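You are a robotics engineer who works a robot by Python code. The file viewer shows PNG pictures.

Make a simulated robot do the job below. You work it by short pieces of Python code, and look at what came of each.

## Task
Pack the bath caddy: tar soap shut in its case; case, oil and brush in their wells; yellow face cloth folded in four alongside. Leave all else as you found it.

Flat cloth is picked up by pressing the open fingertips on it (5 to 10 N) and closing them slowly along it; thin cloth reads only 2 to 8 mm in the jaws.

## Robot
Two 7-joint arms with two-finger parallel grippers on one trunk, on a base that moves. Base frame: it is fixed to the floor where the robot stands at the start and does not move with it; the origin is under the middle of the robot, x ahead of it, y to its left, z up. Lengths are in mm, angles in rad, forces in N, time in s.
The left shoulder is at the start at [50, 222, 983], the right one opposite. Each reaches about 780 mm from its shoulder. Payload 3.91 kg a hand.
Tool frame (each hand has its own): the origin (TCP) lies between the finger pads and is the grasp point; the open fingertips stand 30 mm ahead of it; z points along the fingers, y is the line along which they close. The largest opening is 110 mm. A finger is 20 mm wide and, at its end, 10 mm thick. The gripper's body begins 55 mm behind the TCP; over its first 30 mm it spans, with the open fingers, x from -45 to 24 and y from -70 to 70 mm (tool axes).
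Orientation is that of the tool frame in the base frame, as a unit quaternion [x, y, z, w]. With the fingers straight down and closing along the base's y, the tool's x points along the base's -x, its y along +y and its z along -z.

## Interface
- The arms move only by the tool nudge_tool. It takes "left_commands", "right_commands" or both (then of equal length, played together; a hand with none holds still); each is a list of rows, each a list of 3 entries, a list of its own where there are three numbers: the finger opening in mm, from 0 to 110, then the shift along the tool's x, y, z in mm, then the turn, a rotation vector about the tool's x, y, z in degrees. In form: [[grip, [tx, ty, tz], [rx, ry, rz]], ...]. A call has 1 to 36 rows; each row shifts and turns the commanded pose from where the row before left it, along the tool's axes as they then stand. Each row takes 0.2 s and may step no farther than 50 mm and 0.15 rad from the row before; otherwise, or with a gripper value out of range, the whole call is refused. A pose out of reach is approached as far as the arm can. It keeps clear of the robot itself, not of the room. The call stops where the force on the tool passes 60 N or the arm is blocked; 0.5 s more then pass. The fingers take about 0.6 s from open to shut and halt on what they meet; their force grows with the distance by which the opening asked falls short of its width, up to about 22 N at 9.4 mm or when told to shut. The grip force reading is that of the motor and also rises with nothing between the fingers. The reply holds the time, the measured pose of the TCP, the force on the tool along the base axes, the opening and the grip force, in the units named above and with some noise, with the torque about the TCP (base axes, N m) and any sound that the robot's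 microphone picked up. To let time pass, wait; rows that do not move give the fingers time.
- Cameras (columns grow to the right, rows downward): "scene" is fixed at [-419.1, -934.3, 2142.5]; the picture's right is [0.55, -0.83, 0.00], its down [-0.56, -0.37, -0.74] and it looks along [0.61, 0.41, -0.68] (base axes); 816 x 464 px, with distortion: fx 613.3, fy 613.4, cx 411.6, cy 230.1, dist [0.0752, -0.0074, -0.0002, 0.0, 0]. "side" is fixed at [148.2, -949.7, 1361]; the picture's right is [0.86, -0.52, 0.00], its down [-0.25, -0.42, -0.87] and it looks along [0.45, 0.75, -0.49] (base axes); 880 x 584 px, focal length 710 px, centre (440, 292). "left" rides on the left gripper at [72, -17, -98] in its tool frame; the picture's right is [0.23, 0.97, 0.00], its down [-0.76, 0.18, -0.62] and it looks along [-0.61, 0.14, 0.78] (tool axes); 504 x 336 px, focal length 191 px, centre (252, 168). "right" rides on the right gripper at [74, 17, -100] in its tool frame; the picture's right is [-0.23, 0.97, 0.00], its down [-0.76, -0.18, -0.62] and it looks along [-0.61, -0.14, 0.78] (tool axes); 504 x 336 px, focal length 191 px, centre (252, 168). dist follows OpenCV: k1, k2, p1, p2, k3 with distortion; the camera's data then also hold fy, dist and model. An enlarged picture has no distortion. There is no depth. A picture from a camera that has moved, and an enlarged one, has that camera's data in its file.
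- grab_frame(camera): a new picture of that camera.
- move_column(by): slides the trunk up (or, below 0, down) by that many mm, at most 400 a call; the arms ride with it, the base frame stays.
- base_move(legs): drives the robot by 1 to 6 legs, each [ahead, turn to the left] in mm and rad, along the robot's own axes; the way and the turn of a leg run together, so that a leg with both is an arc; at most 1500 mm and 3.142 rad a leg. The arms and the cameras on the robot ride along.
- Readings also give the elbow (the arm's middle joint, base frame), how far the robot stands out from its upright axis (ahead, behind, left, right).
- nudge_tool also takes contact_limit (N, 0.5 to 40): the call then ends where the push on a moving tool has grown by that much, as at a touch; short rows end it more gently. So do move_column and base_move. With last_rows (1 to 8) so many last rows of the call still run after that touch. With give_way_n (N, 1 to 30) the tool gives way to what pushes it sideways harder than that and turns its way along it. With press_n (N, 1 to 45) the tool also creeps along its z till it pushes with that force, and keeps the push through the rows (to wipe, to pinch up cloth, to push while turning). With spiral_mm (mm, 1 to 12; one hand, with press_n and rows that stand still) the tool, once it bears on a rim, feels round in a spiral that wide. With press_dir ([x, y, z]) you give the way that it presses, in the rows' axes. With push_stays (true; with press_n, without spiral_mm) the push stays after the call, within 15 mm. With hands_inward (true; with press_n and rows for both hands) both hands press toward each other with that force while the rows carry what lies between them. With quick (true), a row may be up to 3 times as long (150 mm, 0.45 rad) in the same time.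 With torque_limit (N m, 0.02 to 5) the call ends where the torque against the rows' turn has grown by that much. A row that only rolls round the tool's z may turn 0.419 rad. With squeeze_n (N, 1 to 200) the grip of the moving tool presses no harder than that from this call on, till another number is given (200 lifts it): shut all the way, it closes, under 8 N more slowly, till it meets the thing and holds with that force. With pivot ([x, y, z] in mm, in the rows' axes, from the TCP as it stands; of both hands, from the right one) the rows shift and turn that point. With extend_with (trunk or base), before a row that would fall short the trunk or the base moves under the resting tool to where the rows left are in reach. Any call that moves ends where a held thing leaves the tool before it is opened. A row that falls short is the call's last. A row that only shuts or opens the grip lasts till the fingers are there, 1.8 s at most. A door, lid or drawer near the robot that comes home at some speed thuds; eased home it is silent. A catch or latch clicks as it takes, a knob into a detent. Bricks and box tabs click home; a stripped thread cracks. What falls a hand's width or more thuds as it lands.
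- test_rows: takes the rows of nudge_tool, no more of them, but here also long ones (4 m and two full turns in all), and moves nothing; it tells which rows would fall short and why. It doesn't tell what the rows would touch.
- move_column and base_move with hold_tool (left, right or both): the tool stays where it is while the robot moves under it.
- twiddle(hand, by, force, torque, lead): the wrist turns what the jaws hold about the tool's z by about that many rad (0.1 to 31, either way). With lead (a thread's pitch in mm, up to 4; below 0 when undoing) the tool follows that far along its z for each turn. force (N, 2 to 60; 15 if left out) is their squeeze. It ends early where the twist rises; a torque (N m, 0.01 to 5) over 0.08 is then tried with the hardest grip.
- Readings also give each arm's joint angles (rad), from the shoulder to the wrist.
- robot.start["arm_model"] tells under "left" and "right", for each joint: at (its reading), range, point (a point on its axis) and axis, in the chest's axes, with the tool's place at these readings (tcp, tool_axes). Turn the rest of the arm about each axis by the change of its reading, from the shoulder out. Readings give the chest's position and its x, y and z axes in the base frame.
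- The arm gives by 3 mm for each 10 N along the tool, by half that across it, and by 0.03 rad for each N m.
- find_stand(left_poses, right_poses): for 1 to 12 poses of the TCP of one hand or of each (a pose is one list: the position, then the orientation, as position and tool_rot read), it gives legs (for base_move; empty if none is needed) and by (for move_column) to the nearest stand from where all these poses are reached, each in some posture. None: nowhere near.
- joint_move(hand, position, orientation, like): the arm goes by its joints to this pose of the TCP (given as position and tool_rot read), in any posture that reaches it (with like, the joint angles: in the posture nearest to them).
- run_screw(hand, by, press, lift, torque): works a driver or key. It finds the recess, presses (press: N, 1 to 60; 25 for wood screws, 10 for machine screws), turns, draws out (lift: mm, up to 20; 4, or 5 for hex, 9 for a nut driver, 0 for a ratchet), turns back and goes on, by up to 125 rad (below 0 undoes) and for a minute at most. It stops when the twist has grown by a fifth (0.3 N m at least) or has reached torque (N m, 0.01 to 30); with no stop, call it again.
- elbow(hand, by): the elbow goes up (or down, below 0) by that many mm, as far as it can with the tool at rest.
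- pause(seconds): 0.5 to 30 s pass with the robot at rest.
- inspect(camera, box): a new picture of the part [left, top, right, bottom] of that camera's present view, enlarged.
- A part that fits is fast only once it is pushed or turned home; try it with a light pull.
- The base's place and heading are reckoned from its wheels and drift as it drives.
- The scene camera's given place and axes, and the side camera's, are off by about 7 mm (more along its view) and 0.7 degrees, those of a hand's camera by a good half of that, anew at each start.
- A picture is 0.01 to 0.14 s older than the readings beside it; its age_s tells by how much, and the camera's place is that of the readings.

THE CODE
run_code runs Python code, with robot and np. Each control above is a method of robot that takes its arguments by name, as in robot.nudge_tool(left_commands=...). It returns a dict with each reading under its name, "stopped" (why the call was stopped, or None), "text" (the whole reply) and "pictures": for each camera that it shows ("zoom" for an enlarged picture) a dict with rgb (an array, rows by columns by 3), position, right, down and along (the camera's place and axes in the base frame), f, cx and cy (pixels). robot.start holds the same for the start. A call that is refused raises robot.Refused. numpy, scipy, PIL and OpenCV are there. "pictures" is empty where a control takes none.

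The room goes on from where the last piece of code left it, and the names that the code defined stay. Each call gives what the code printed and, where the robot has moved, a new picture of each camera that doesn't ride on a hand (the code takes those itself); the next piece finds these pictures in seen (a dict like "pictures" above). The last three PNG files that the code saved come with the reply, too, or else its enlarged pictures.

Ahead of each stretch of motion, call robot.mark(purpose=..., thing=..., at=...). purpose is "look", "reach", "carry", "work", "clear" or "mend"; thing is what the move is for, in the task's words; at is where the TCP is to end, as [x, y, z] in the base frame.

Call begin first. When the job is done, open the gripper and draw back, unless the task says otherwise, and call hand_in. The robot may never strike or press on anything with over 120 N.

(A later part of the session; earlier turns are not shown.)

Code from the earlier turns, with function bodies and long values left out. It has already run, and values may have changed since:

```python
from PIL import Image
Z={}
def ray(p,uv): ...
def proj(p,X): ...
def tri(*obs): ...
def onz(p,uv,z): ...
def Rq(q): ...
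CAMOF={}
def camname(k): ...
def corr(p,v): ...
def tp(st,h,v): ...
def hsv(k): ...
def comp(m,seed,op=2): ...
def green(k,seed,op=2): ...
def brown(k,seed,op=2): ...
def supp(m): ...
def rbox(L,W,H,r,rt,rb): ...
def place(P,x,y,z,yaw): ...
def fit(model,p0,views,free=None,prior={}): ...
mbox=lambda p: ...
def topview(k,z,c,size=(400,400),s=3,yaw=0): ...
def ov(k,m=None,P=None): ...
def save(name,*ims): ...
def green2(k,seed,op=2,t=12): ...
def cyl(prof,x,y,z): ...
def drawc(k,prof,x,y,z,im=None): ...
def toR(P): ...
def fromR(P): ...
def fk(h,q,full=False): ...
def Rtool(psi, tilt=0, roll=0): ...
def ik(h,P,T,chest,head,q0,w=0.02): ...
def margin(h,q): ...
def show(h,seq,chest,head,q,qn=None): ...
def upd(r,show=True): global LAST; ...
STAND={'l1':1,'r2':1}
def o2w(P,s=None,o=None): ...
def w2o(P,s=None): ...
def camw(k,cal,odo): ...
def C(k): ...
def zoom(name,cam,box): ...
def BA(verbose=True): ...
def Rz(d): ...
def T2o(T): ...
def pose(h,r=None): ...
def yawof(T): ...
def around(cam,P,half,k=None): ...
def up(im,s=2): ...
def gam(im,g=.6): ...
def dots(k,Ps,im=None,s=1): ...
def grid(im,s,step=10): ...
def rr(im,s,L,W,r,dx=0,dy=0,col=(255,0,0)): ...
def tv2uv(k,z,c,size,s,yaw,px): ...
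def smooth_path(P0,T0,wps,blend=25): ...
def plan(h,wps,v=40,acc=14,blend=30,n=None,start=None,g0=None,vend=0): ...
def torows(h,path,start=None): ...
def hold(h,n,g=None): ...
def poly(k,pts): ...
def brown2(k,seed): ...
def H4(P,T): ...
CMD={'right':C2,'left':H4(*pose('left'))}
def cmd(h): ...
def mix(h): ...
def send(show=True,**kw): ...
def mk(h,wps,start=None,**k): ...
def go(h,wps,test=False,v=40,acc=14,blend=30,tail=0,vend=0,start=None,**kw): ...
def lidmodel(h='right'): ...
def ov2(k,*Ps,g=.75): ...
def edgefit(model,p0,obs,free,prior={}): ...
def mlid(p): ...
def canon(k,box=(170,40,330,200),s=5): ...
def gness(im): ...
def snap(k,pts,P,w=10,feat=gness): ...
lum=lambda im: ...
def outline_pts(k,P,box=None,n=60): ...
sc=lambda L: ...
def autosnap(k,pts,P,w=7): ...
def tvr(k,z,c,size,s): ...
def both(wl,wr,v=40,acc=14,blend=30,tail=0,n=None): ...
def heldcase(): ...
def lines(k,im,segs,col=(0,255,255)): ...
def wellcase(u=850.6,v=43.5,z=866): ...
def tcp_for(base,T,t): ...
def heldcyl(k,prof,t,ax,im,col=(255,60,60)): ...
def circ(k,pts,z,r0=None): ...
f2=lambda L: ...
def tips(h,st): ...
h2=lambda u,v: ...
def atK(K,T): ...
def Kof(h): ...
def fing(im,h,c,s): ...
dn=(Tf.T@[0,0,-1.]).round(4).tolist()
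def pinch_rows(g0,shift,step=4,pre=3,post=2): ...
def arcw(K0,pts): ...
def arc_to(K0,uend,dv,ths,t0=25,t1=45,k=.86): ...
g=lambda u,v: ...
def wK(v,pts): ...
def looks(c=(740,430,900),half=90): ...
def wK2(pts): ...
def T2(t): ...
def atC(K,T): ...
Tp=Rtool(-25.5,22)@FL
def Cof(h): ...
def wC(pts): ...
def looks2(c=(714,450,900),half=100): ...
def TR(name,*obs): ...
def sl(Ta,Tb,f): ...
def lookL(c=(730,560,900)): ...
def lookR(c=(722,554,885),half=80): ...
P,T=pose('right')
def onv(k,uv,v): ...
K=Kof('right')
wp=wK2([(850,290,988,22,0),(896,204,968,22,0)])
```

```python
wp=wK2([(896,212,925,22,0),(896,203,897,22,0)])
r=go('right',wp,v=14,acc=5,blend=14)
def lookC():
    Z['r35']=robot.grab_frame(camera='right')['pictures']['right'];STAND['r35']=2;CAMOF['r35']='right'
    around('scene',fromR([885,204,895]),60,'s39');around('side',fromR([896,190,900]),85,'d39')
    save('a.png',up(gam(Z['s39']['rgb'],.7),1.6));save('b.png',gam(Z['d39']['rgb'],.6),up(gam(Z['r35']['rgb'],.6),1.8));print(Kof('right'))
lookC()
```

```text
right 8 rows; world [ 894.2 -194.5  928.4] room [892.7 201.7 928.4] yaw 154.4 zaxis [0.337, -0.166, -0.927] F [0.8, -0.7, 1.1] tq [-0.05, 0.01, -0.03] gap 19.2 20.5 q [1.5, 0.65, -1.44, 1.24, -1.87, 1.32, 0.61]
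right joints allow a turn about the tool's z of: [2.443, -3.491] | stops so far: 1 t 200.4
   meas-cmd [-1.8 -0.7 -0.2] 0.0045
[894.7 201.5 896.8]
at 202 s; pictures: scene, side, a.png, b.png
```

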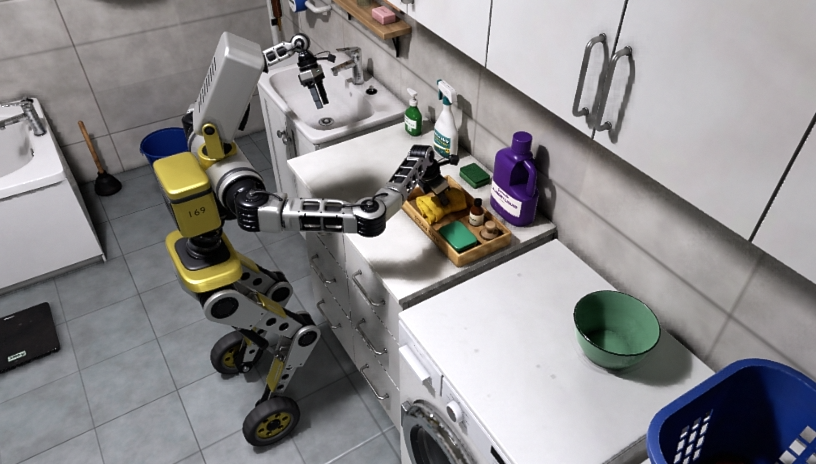

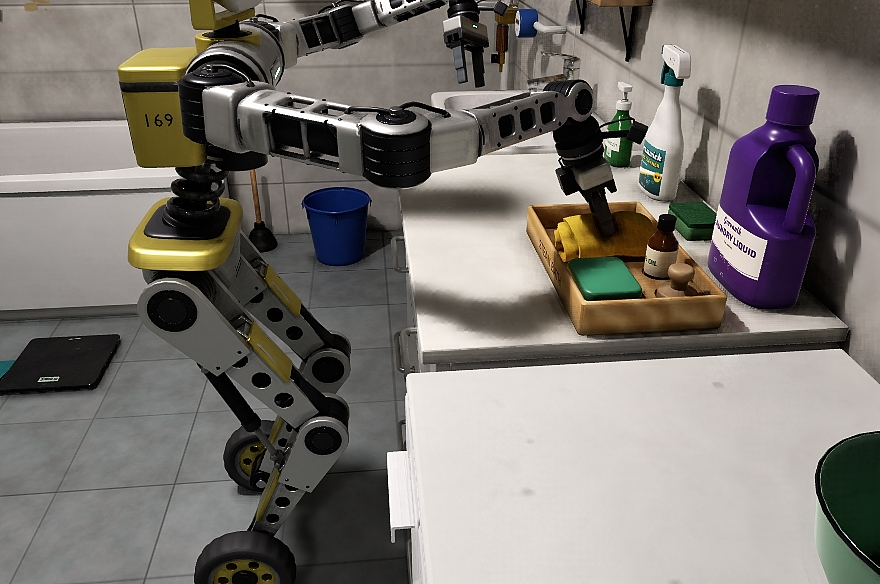

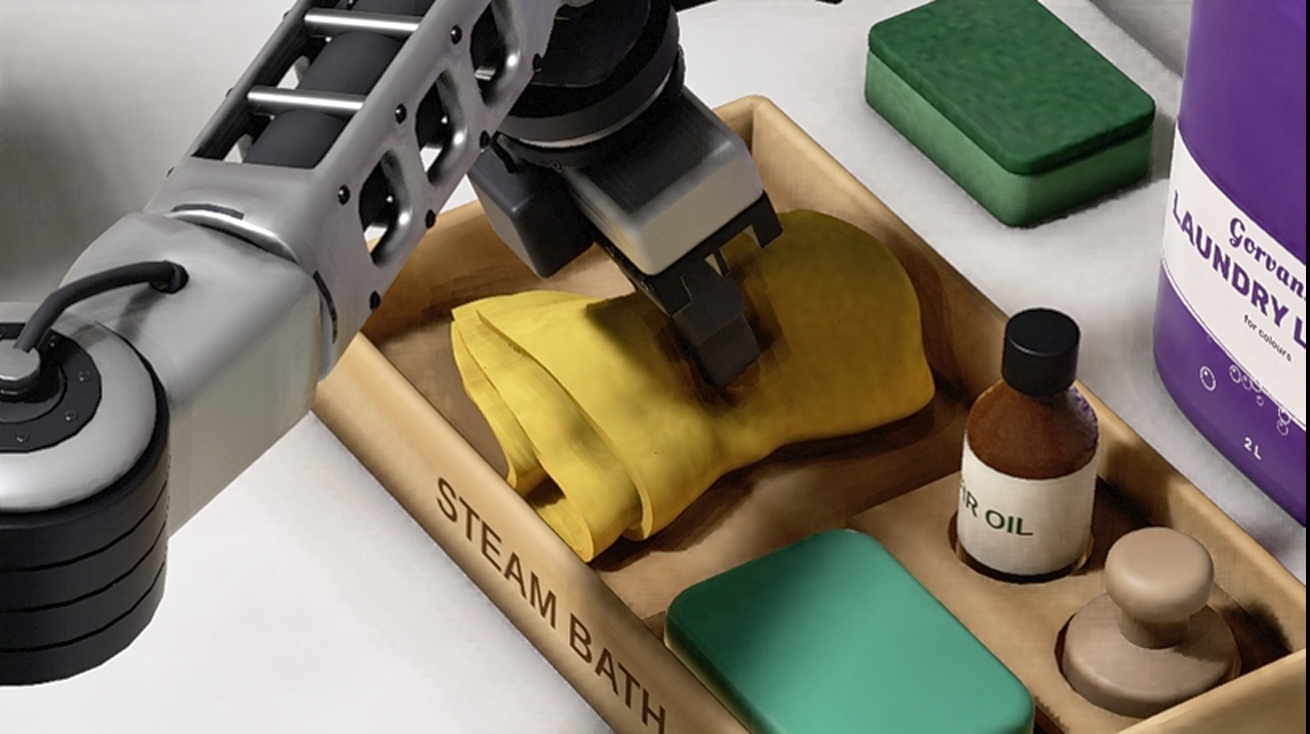

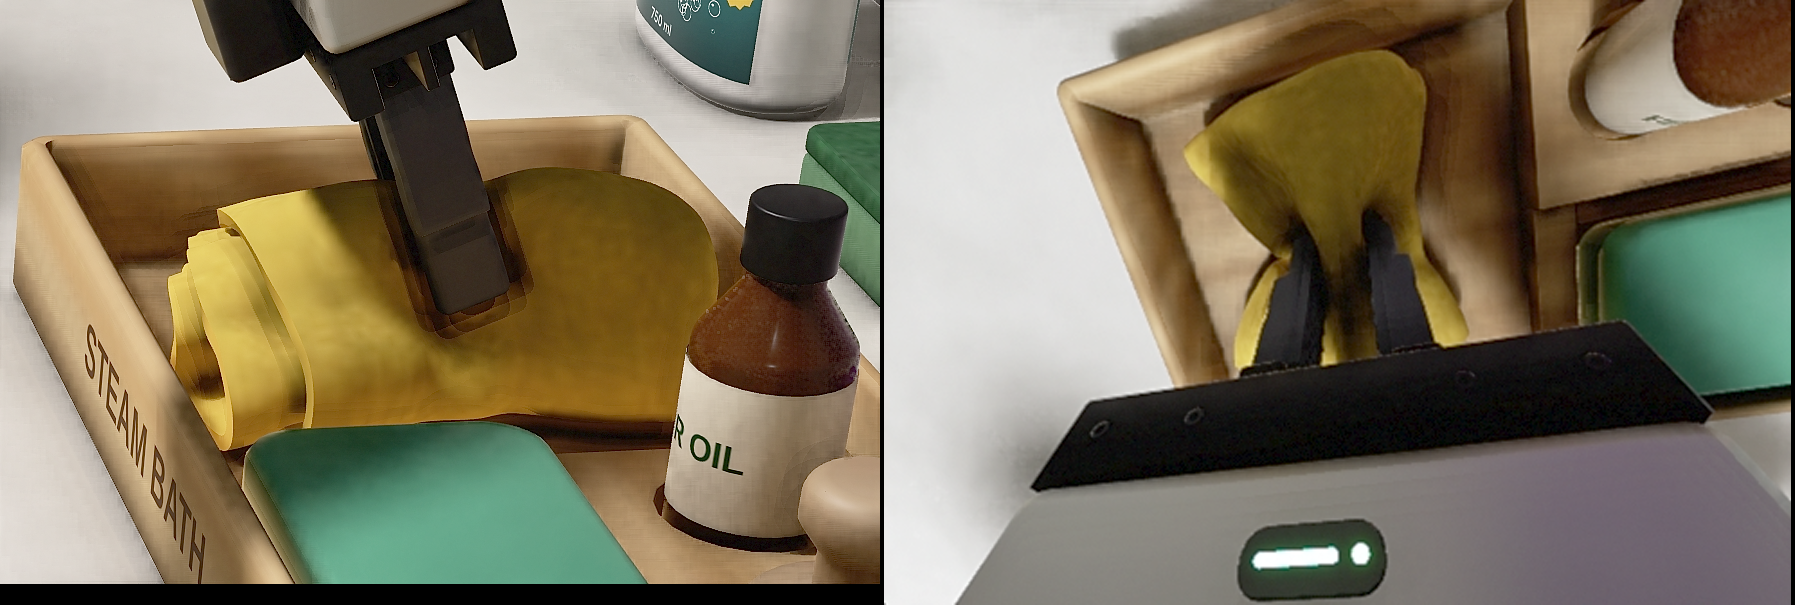

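```python
d=np.array(dn)
rows=[[0,(d*4).tolist(),[0,0,0]],[0,(d*4).tolist(),[0,0,0]],[21,(d*2).tolist(),[0,0,0]]]+[[g,(d*.8).tolist(),[0,0,0]] for g in (29,37,46,55,64,72,80)]
r=send(right_commands=rows)
lookC()
```

```text
right 10 rows; world [ 894.1 -195.   913.6] room [892.8 201.2 913.6] yaw 154.5 zaxis [0.334, -0.155, -0.93] F [-0.1, -0.5, 0.2] tq [0.02, -0.02, -0.02] gap 79.9 0.0 q [1.47, 0.65, -1.44, 1.23, -1.88, 1.29, 0.61]
right joints allow a turn about the tool's z of: [2.443, -3.665] | stops so far: 1 t 224.1
   meas-cmd [-1.9 -1.2  0.6] 0.0083
[894.5 201.3 882. ]
at 224 s; pictures: scene, side, a.png, b.png
```

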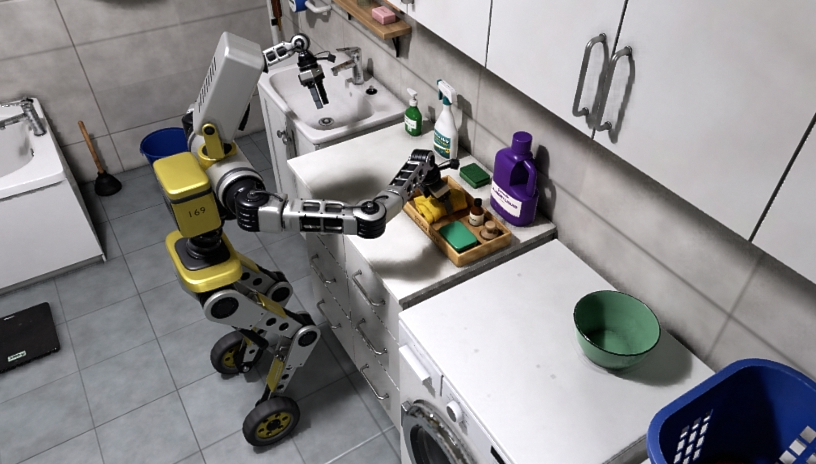

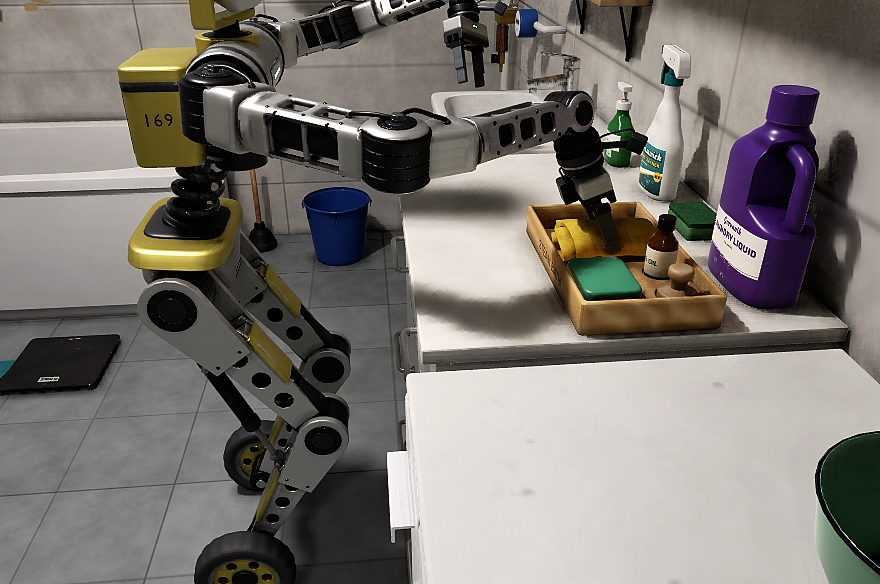

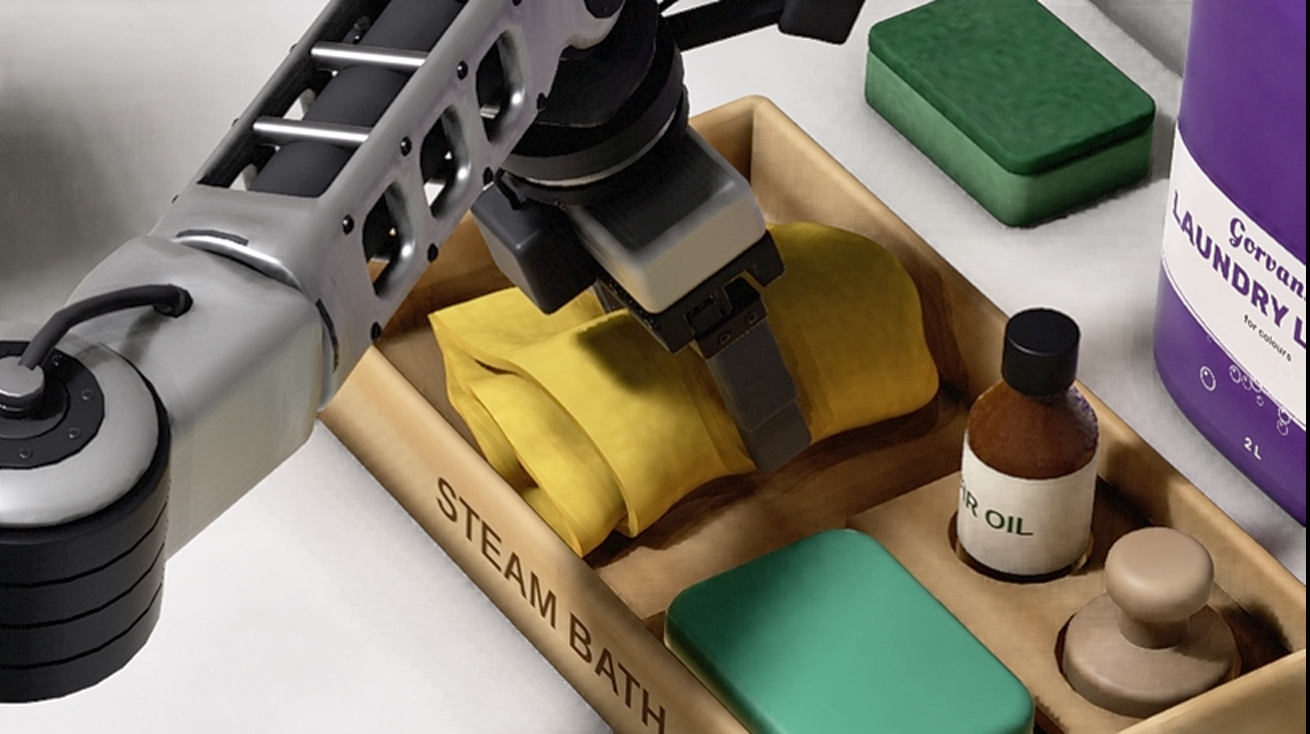

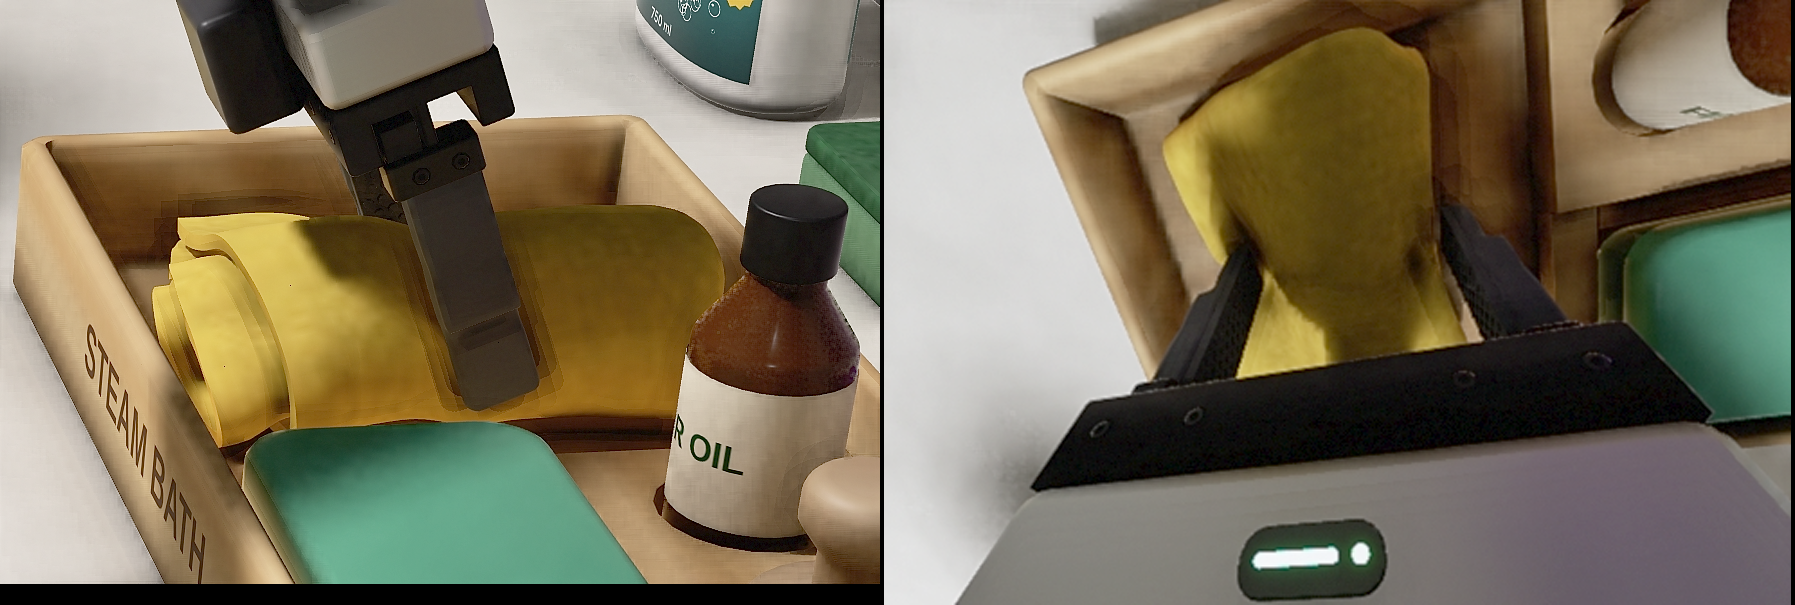

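```python
def R_(x,y,z): return toR(onz(C('r35'),((x-884)/1.8,y/1.8),z)).round(0)
for z in (870,880,890):
    print(z,'far-left',R_(1163,150,z),'left edge',R_(1205,235,z),'spine far',R_(1428,60,z),'spine mid',R_(1433,200,z),'spine near',R_(1460,340,z))
print('floor edges',R_(1130,112,865),R_(1195,330,865),R_(1525,30,865),R_(1540,330,865))
TR('near-left top corner',('s39',430,316,1.6),('d39',178,218,1))
TR('near spine bottom',('s39',583,553,1.6),('d39',222,445,1))
TR('near spine outer layer',('s39',630,537,1.6),('d39',293,428,1))
TR('top layer near end, ridge',('s39',540,385,1.6),('d39',255,255,1))
TR('far ridge',('s39',820,224,1.6),('r35',1355-884,28,1.8))
TR('far spine',('s39',938,385,1.6),('r35',1428-884,62,1.8))
around('right',fromR([930,204,880]),75,'r40')
around('left',fromR([896,220,880]),80,'l40')
save('a.png',up(gam(Z['r40']['rgb'],.6),2.4));save('b.png',up(gam(Z['l40']['rgb'],.7),1.5))
```

```text
870 far-left [965. 275. 870.] left edge [924. 268. 870.] spine far [970. 153. 870.] spine mid [916. 159. 870.] spine near [846. 156. 870.]
880 far-left [963. 269. 880.] left edge [924. 263. 880.] spine far [967. 155. 880.] spine mid [917. 161. 880.] spine near [851. 157. 880.]
890 far-left [960. 264. 890.] left edge [924. 258. 890.] spine far [965. 157. 890.] spine mid [917. 162. 890.] spine near [856. 159. 890.]
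floor edges [985. 287. 865.] [876. 294. 865.] [972. 114. 865.] [842. 116. 865.]
near-left top corner [840.6 272.  889.4] [1.0, 1.0]
near spine bottom [828.7 160.5 870.1] [0.8, 0.8]
near spine outer layer [844.8 154.5 876.3] [1.4, 1.4]
top layer near end, ridge [844.5 207.7 904.4] [2.6, 2.6]
far ridge [947.9 185.1 947.1] [10.2, 10.2]
far spine [966.4 155.7 885. ] [1.2, 1.2]
at 224 s; pictures: a.png, b.png
```

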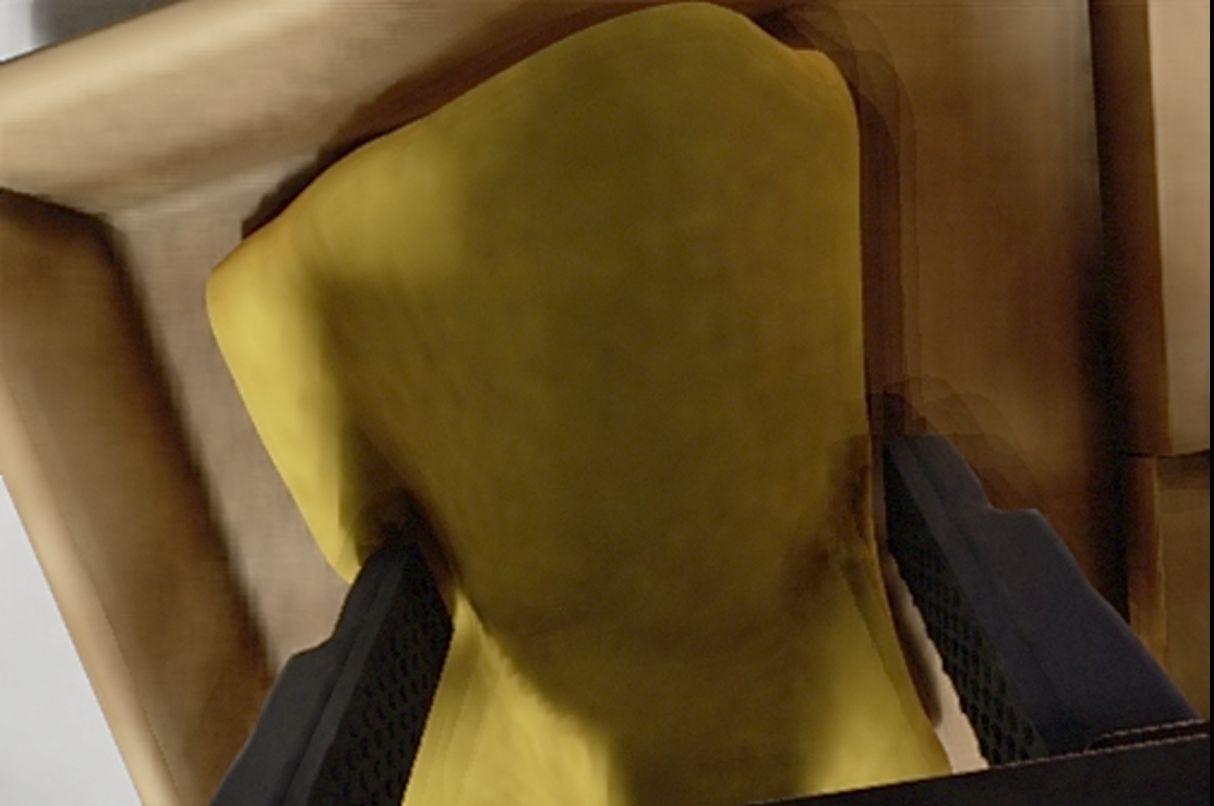

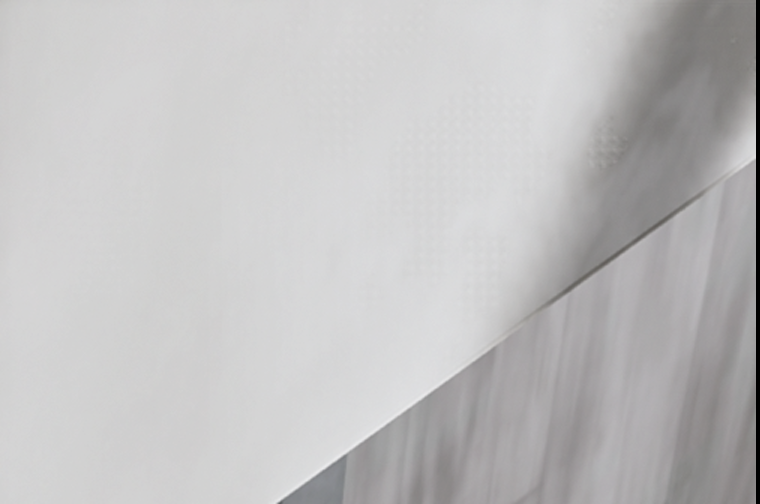

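```python
vy=Tp.T@fromR([0,1,0]);print(vy)
robot.mark(purpose='work',thing='smooth the yellow face cloth flat in the caddy',at=w2o(atK([895,213,876],Tp)).tolist())
P,T=pose('right')
rows=[[80,(d*2).tolist(),[0,0,0]],[80,[0,0,0],[0,0,0]],[80,[0,0,0],[0,0,0]],[80,[0,0,0],[0,0,0]]]
rows+=[[80+4.4*(i+1),(vy*2.2).tolist(),[0,0,0]] for i in range(5)]+[[102,[0,0,0],[0,0,0]]]
r=send(right_commands=rows,press_n=4,press_dir=dn)
lookC()
```

```text
[-0. -1. -0.]
right 10 rows; world [ 900.1 -184.8  907.2] room [893.9 212.9 907.2] yaw 154.3 zaxis [0.34, -0.162, -0.926] F [0.8, -1.5, 2.4] tq [0.03, -0.07, -0.05] gap 102.1 0.1 q [1.46, 0.63, -1.45, 1.24, -1.9, 1.28, 0.65]
right joints allow a turn about the tool's z of: [2.443, -3.665] | stops so far: 1 t 226.6
[895.9 212.9 875.6]
at 227 s; pictures: scene, side, a.png, b.png
```

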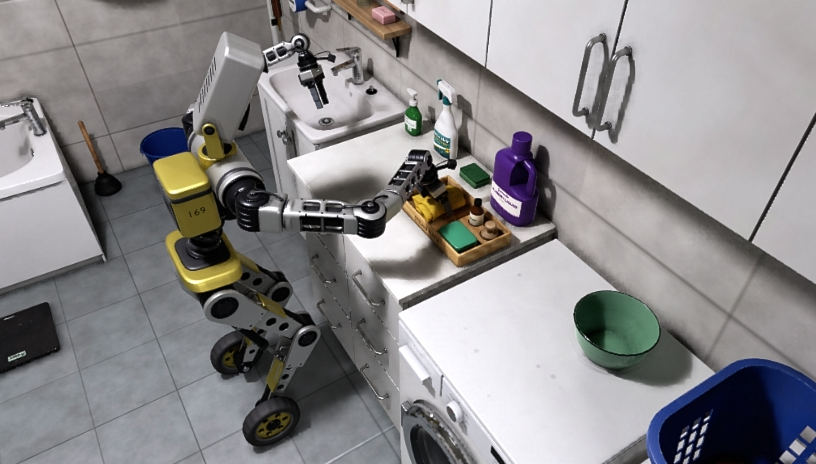

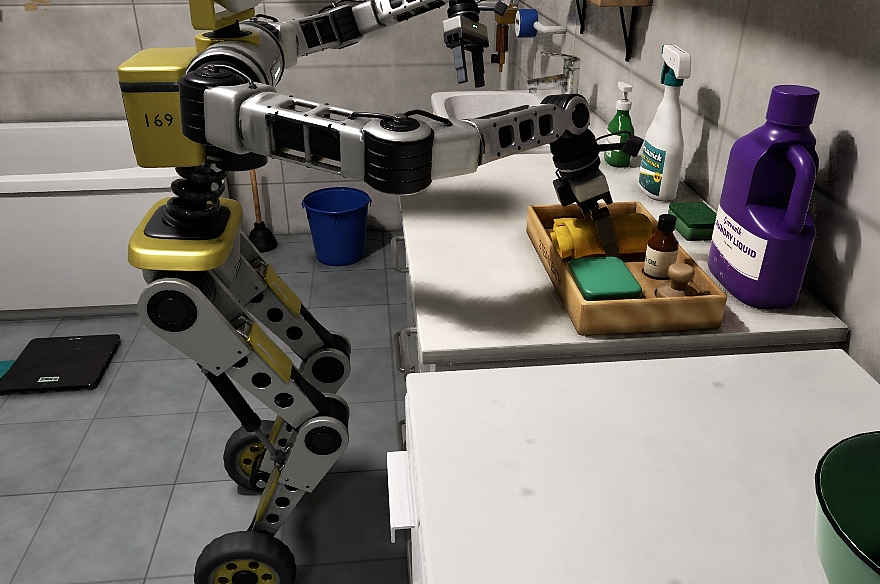

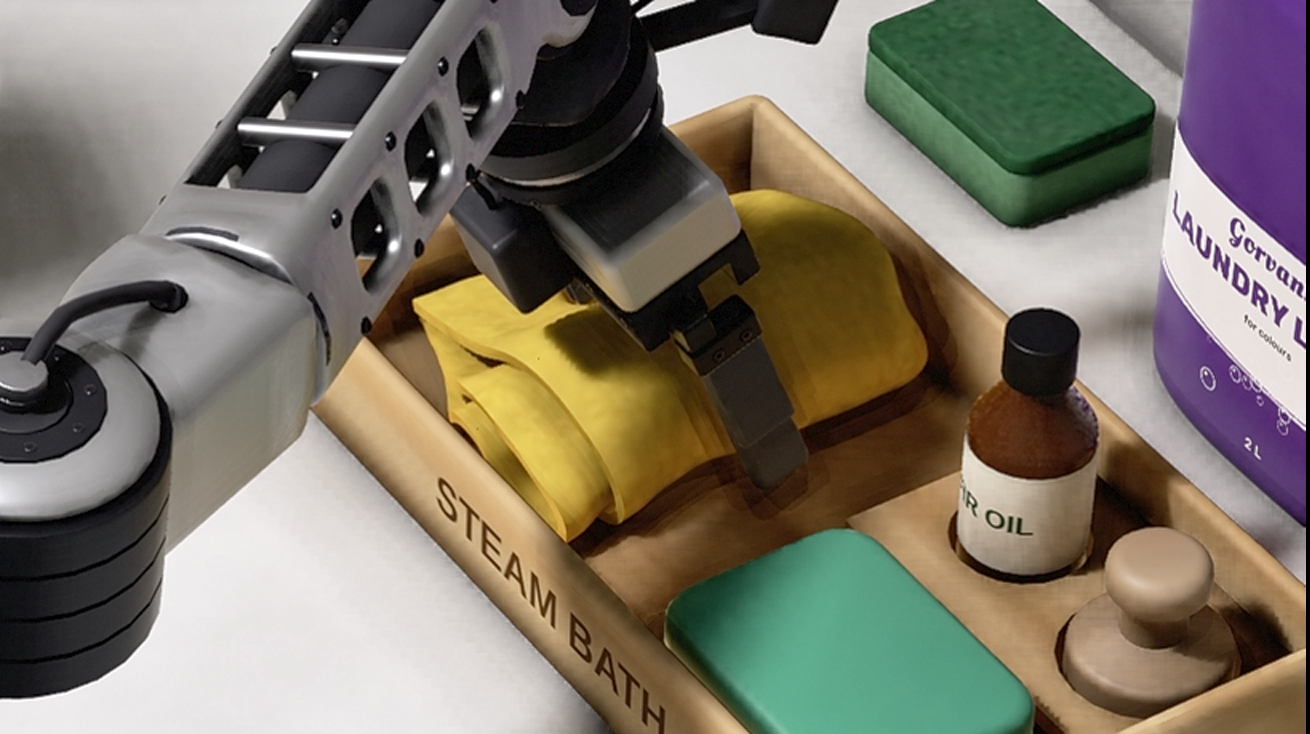

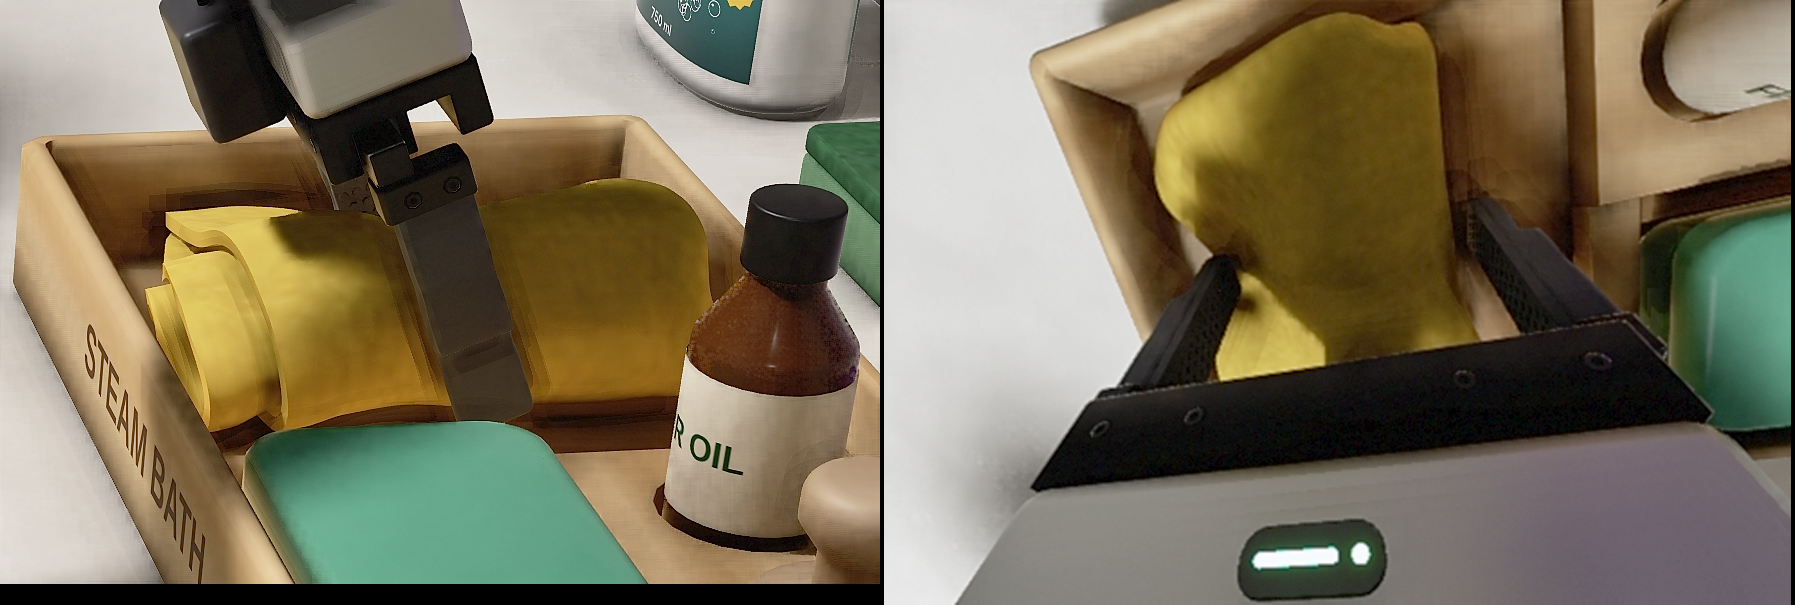

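```python
P,T=pose('right');CMD['right']=H4(P-np.array([0,0,1.2]),T)
robot.mark(purpose='mend',thing='smooth the yellow face cloth flat in the caddy',at=w2o(atK([900,215,955],Tp)).tolist())
r=go('right',wK2([(896,213,915,22,102),(900,213,955,22,90)]),v=20,acc=7,blend=10)
lookC()
around('right',fromR([900,215,885]),100,'r40');save('c.png',up(gam(Z['r40']['rgb'],.6),2.4))
```

```text
right 7 rows; world [ 904.  -187.1  986.8] room [898.4 212.5 986.8] yaw 154.8 zaxis [0.334, -0.154, -0.93] F [-0.3, 0.4, -0.4] tq [-0.03, -0.02, -0.02] gap 90.3 0.0 q [1.6, 0.6, -1.4, 1.18, -1.83, 1.43, 0.58]
right joints allow a turn about the tool's z of: [2.443, -3.491] | stops so far: 1 t 228.9
   meas-cmd [ 0.1 -0.6  0.2] 0.0092
[900.1 212.6 955.2]
at 229 s; pictures: scene, side, a.png, b.png, c.png
```

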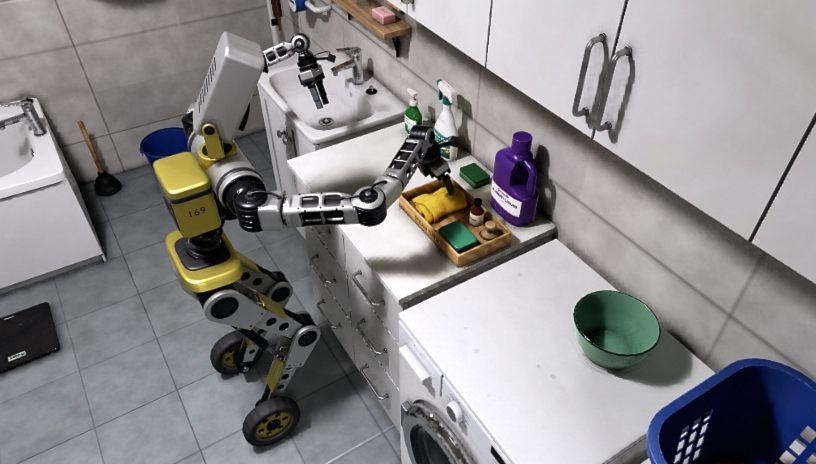

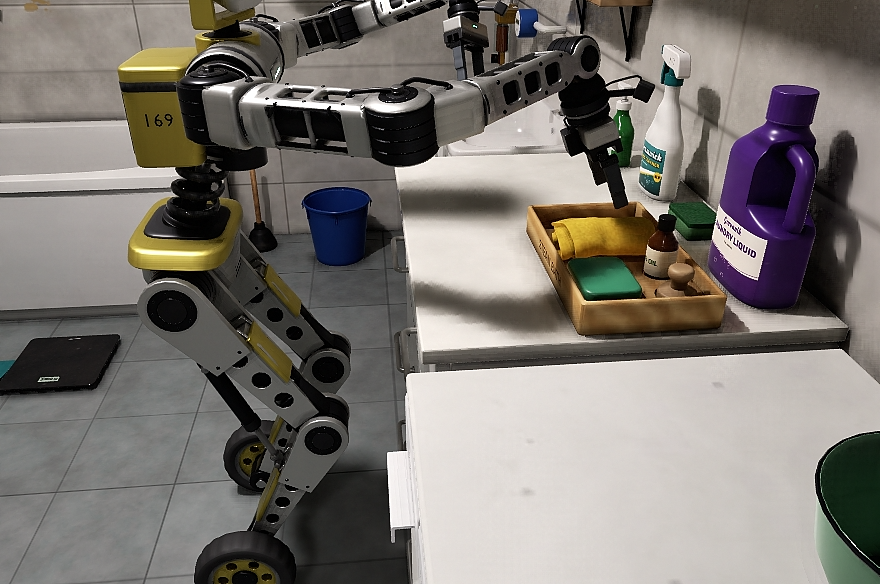

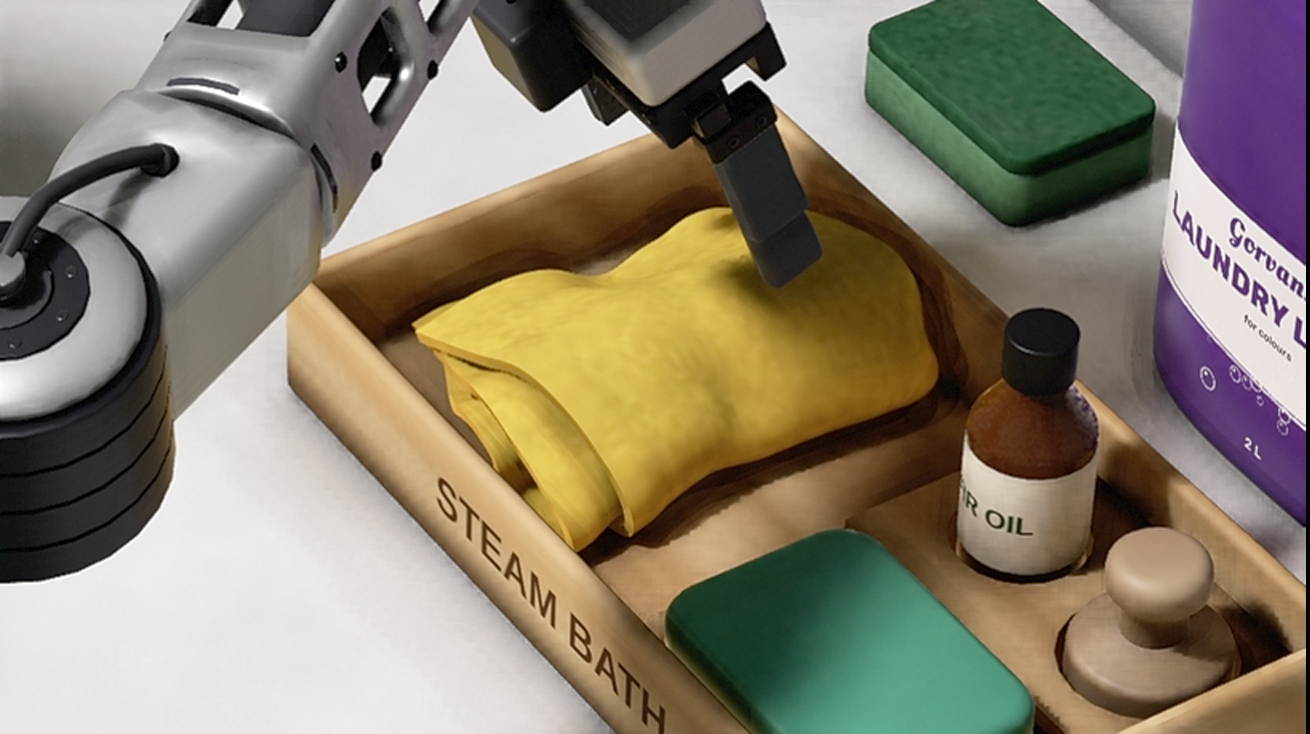

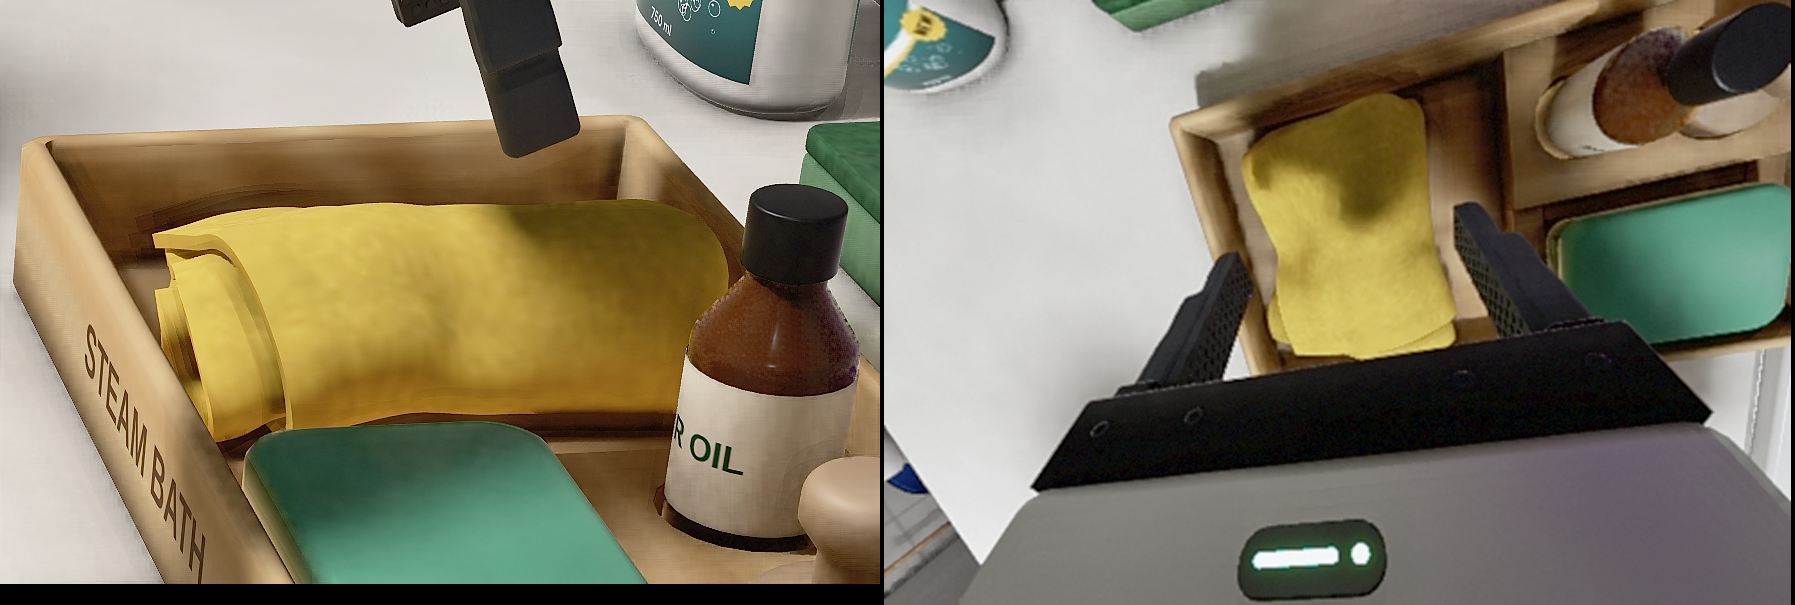

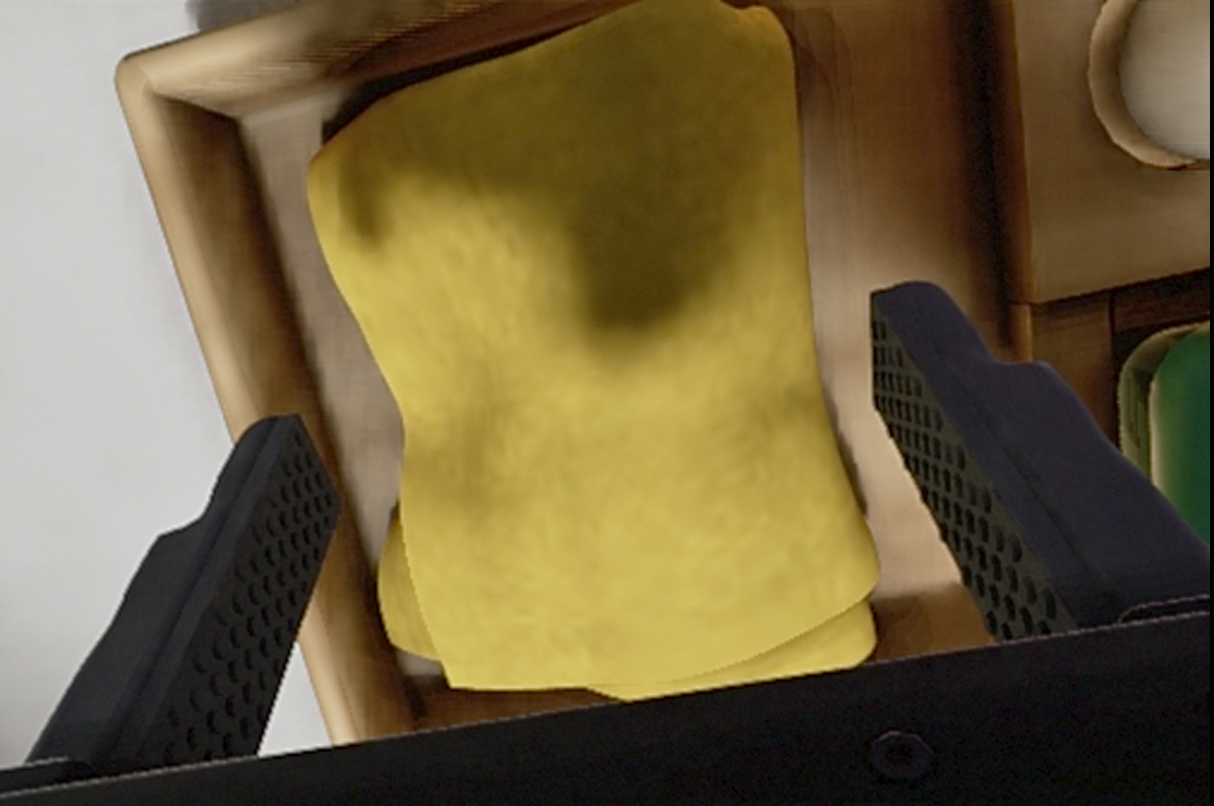

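```python
robot.mark(purpose='mend',thing='smooth the yellow face cloth flat in the caddy',at=w2o(atK([898,150,876],Tp)).tolist())
r=go('right',wK2([(899,196,925,22,4),(898,195,880,22,4)]),v=14,acc=6,blend=10)
rows=[[4,[0,0,0],[0,0,0]] for _ in range(3)]+[[4,(-vy*s).tolist(),[0,0,0]] for s in (2,4,5,5,4)]
lookC()
Image.open('a.png').save('c.png')
r=send(right_commands=rows,press_n=4,press_dir=dn)
lookC()
```

```text
right 8 rows; world [ 894.7 -202.4  917.5] room [896.4 194.7 917.5] yaw 154.7 zaxis [0.345, -0.158, -0.925] F [0.7, 0.6, 9.4] tq [0.01, -0.07, -0.03] gap 2.8 0.1 q [1.47, 0.65, -1.43, 1.22, -1.88, 1.29, 0.58]
right joints allow a turn about the tool's z of: [2.443, -3.491] | stops so far: 1 t 230.8
[898.5 194.8 885.9]
right 8 rows; world [ 886.  -218.7  918.6] room [895.4 176.3 918.6] yaw 154.8 zaxis [0.341, -0.151, -0.928] F [0.7, 1.7, 3.5] tq [0.05, -0.05, -0.01] gap 3.3 0.3 q [1.47, 0.69, -1.42, 1.21, -1.86, 1.29, 0.54]
right joints allow a turn about the tool's z of: [2.443, -3.491] | stops so far: 1 t 232.7
[897.3 176.5 887. ]
at 233 s; pictures: scene, side, c.png, a.png, b.png
```

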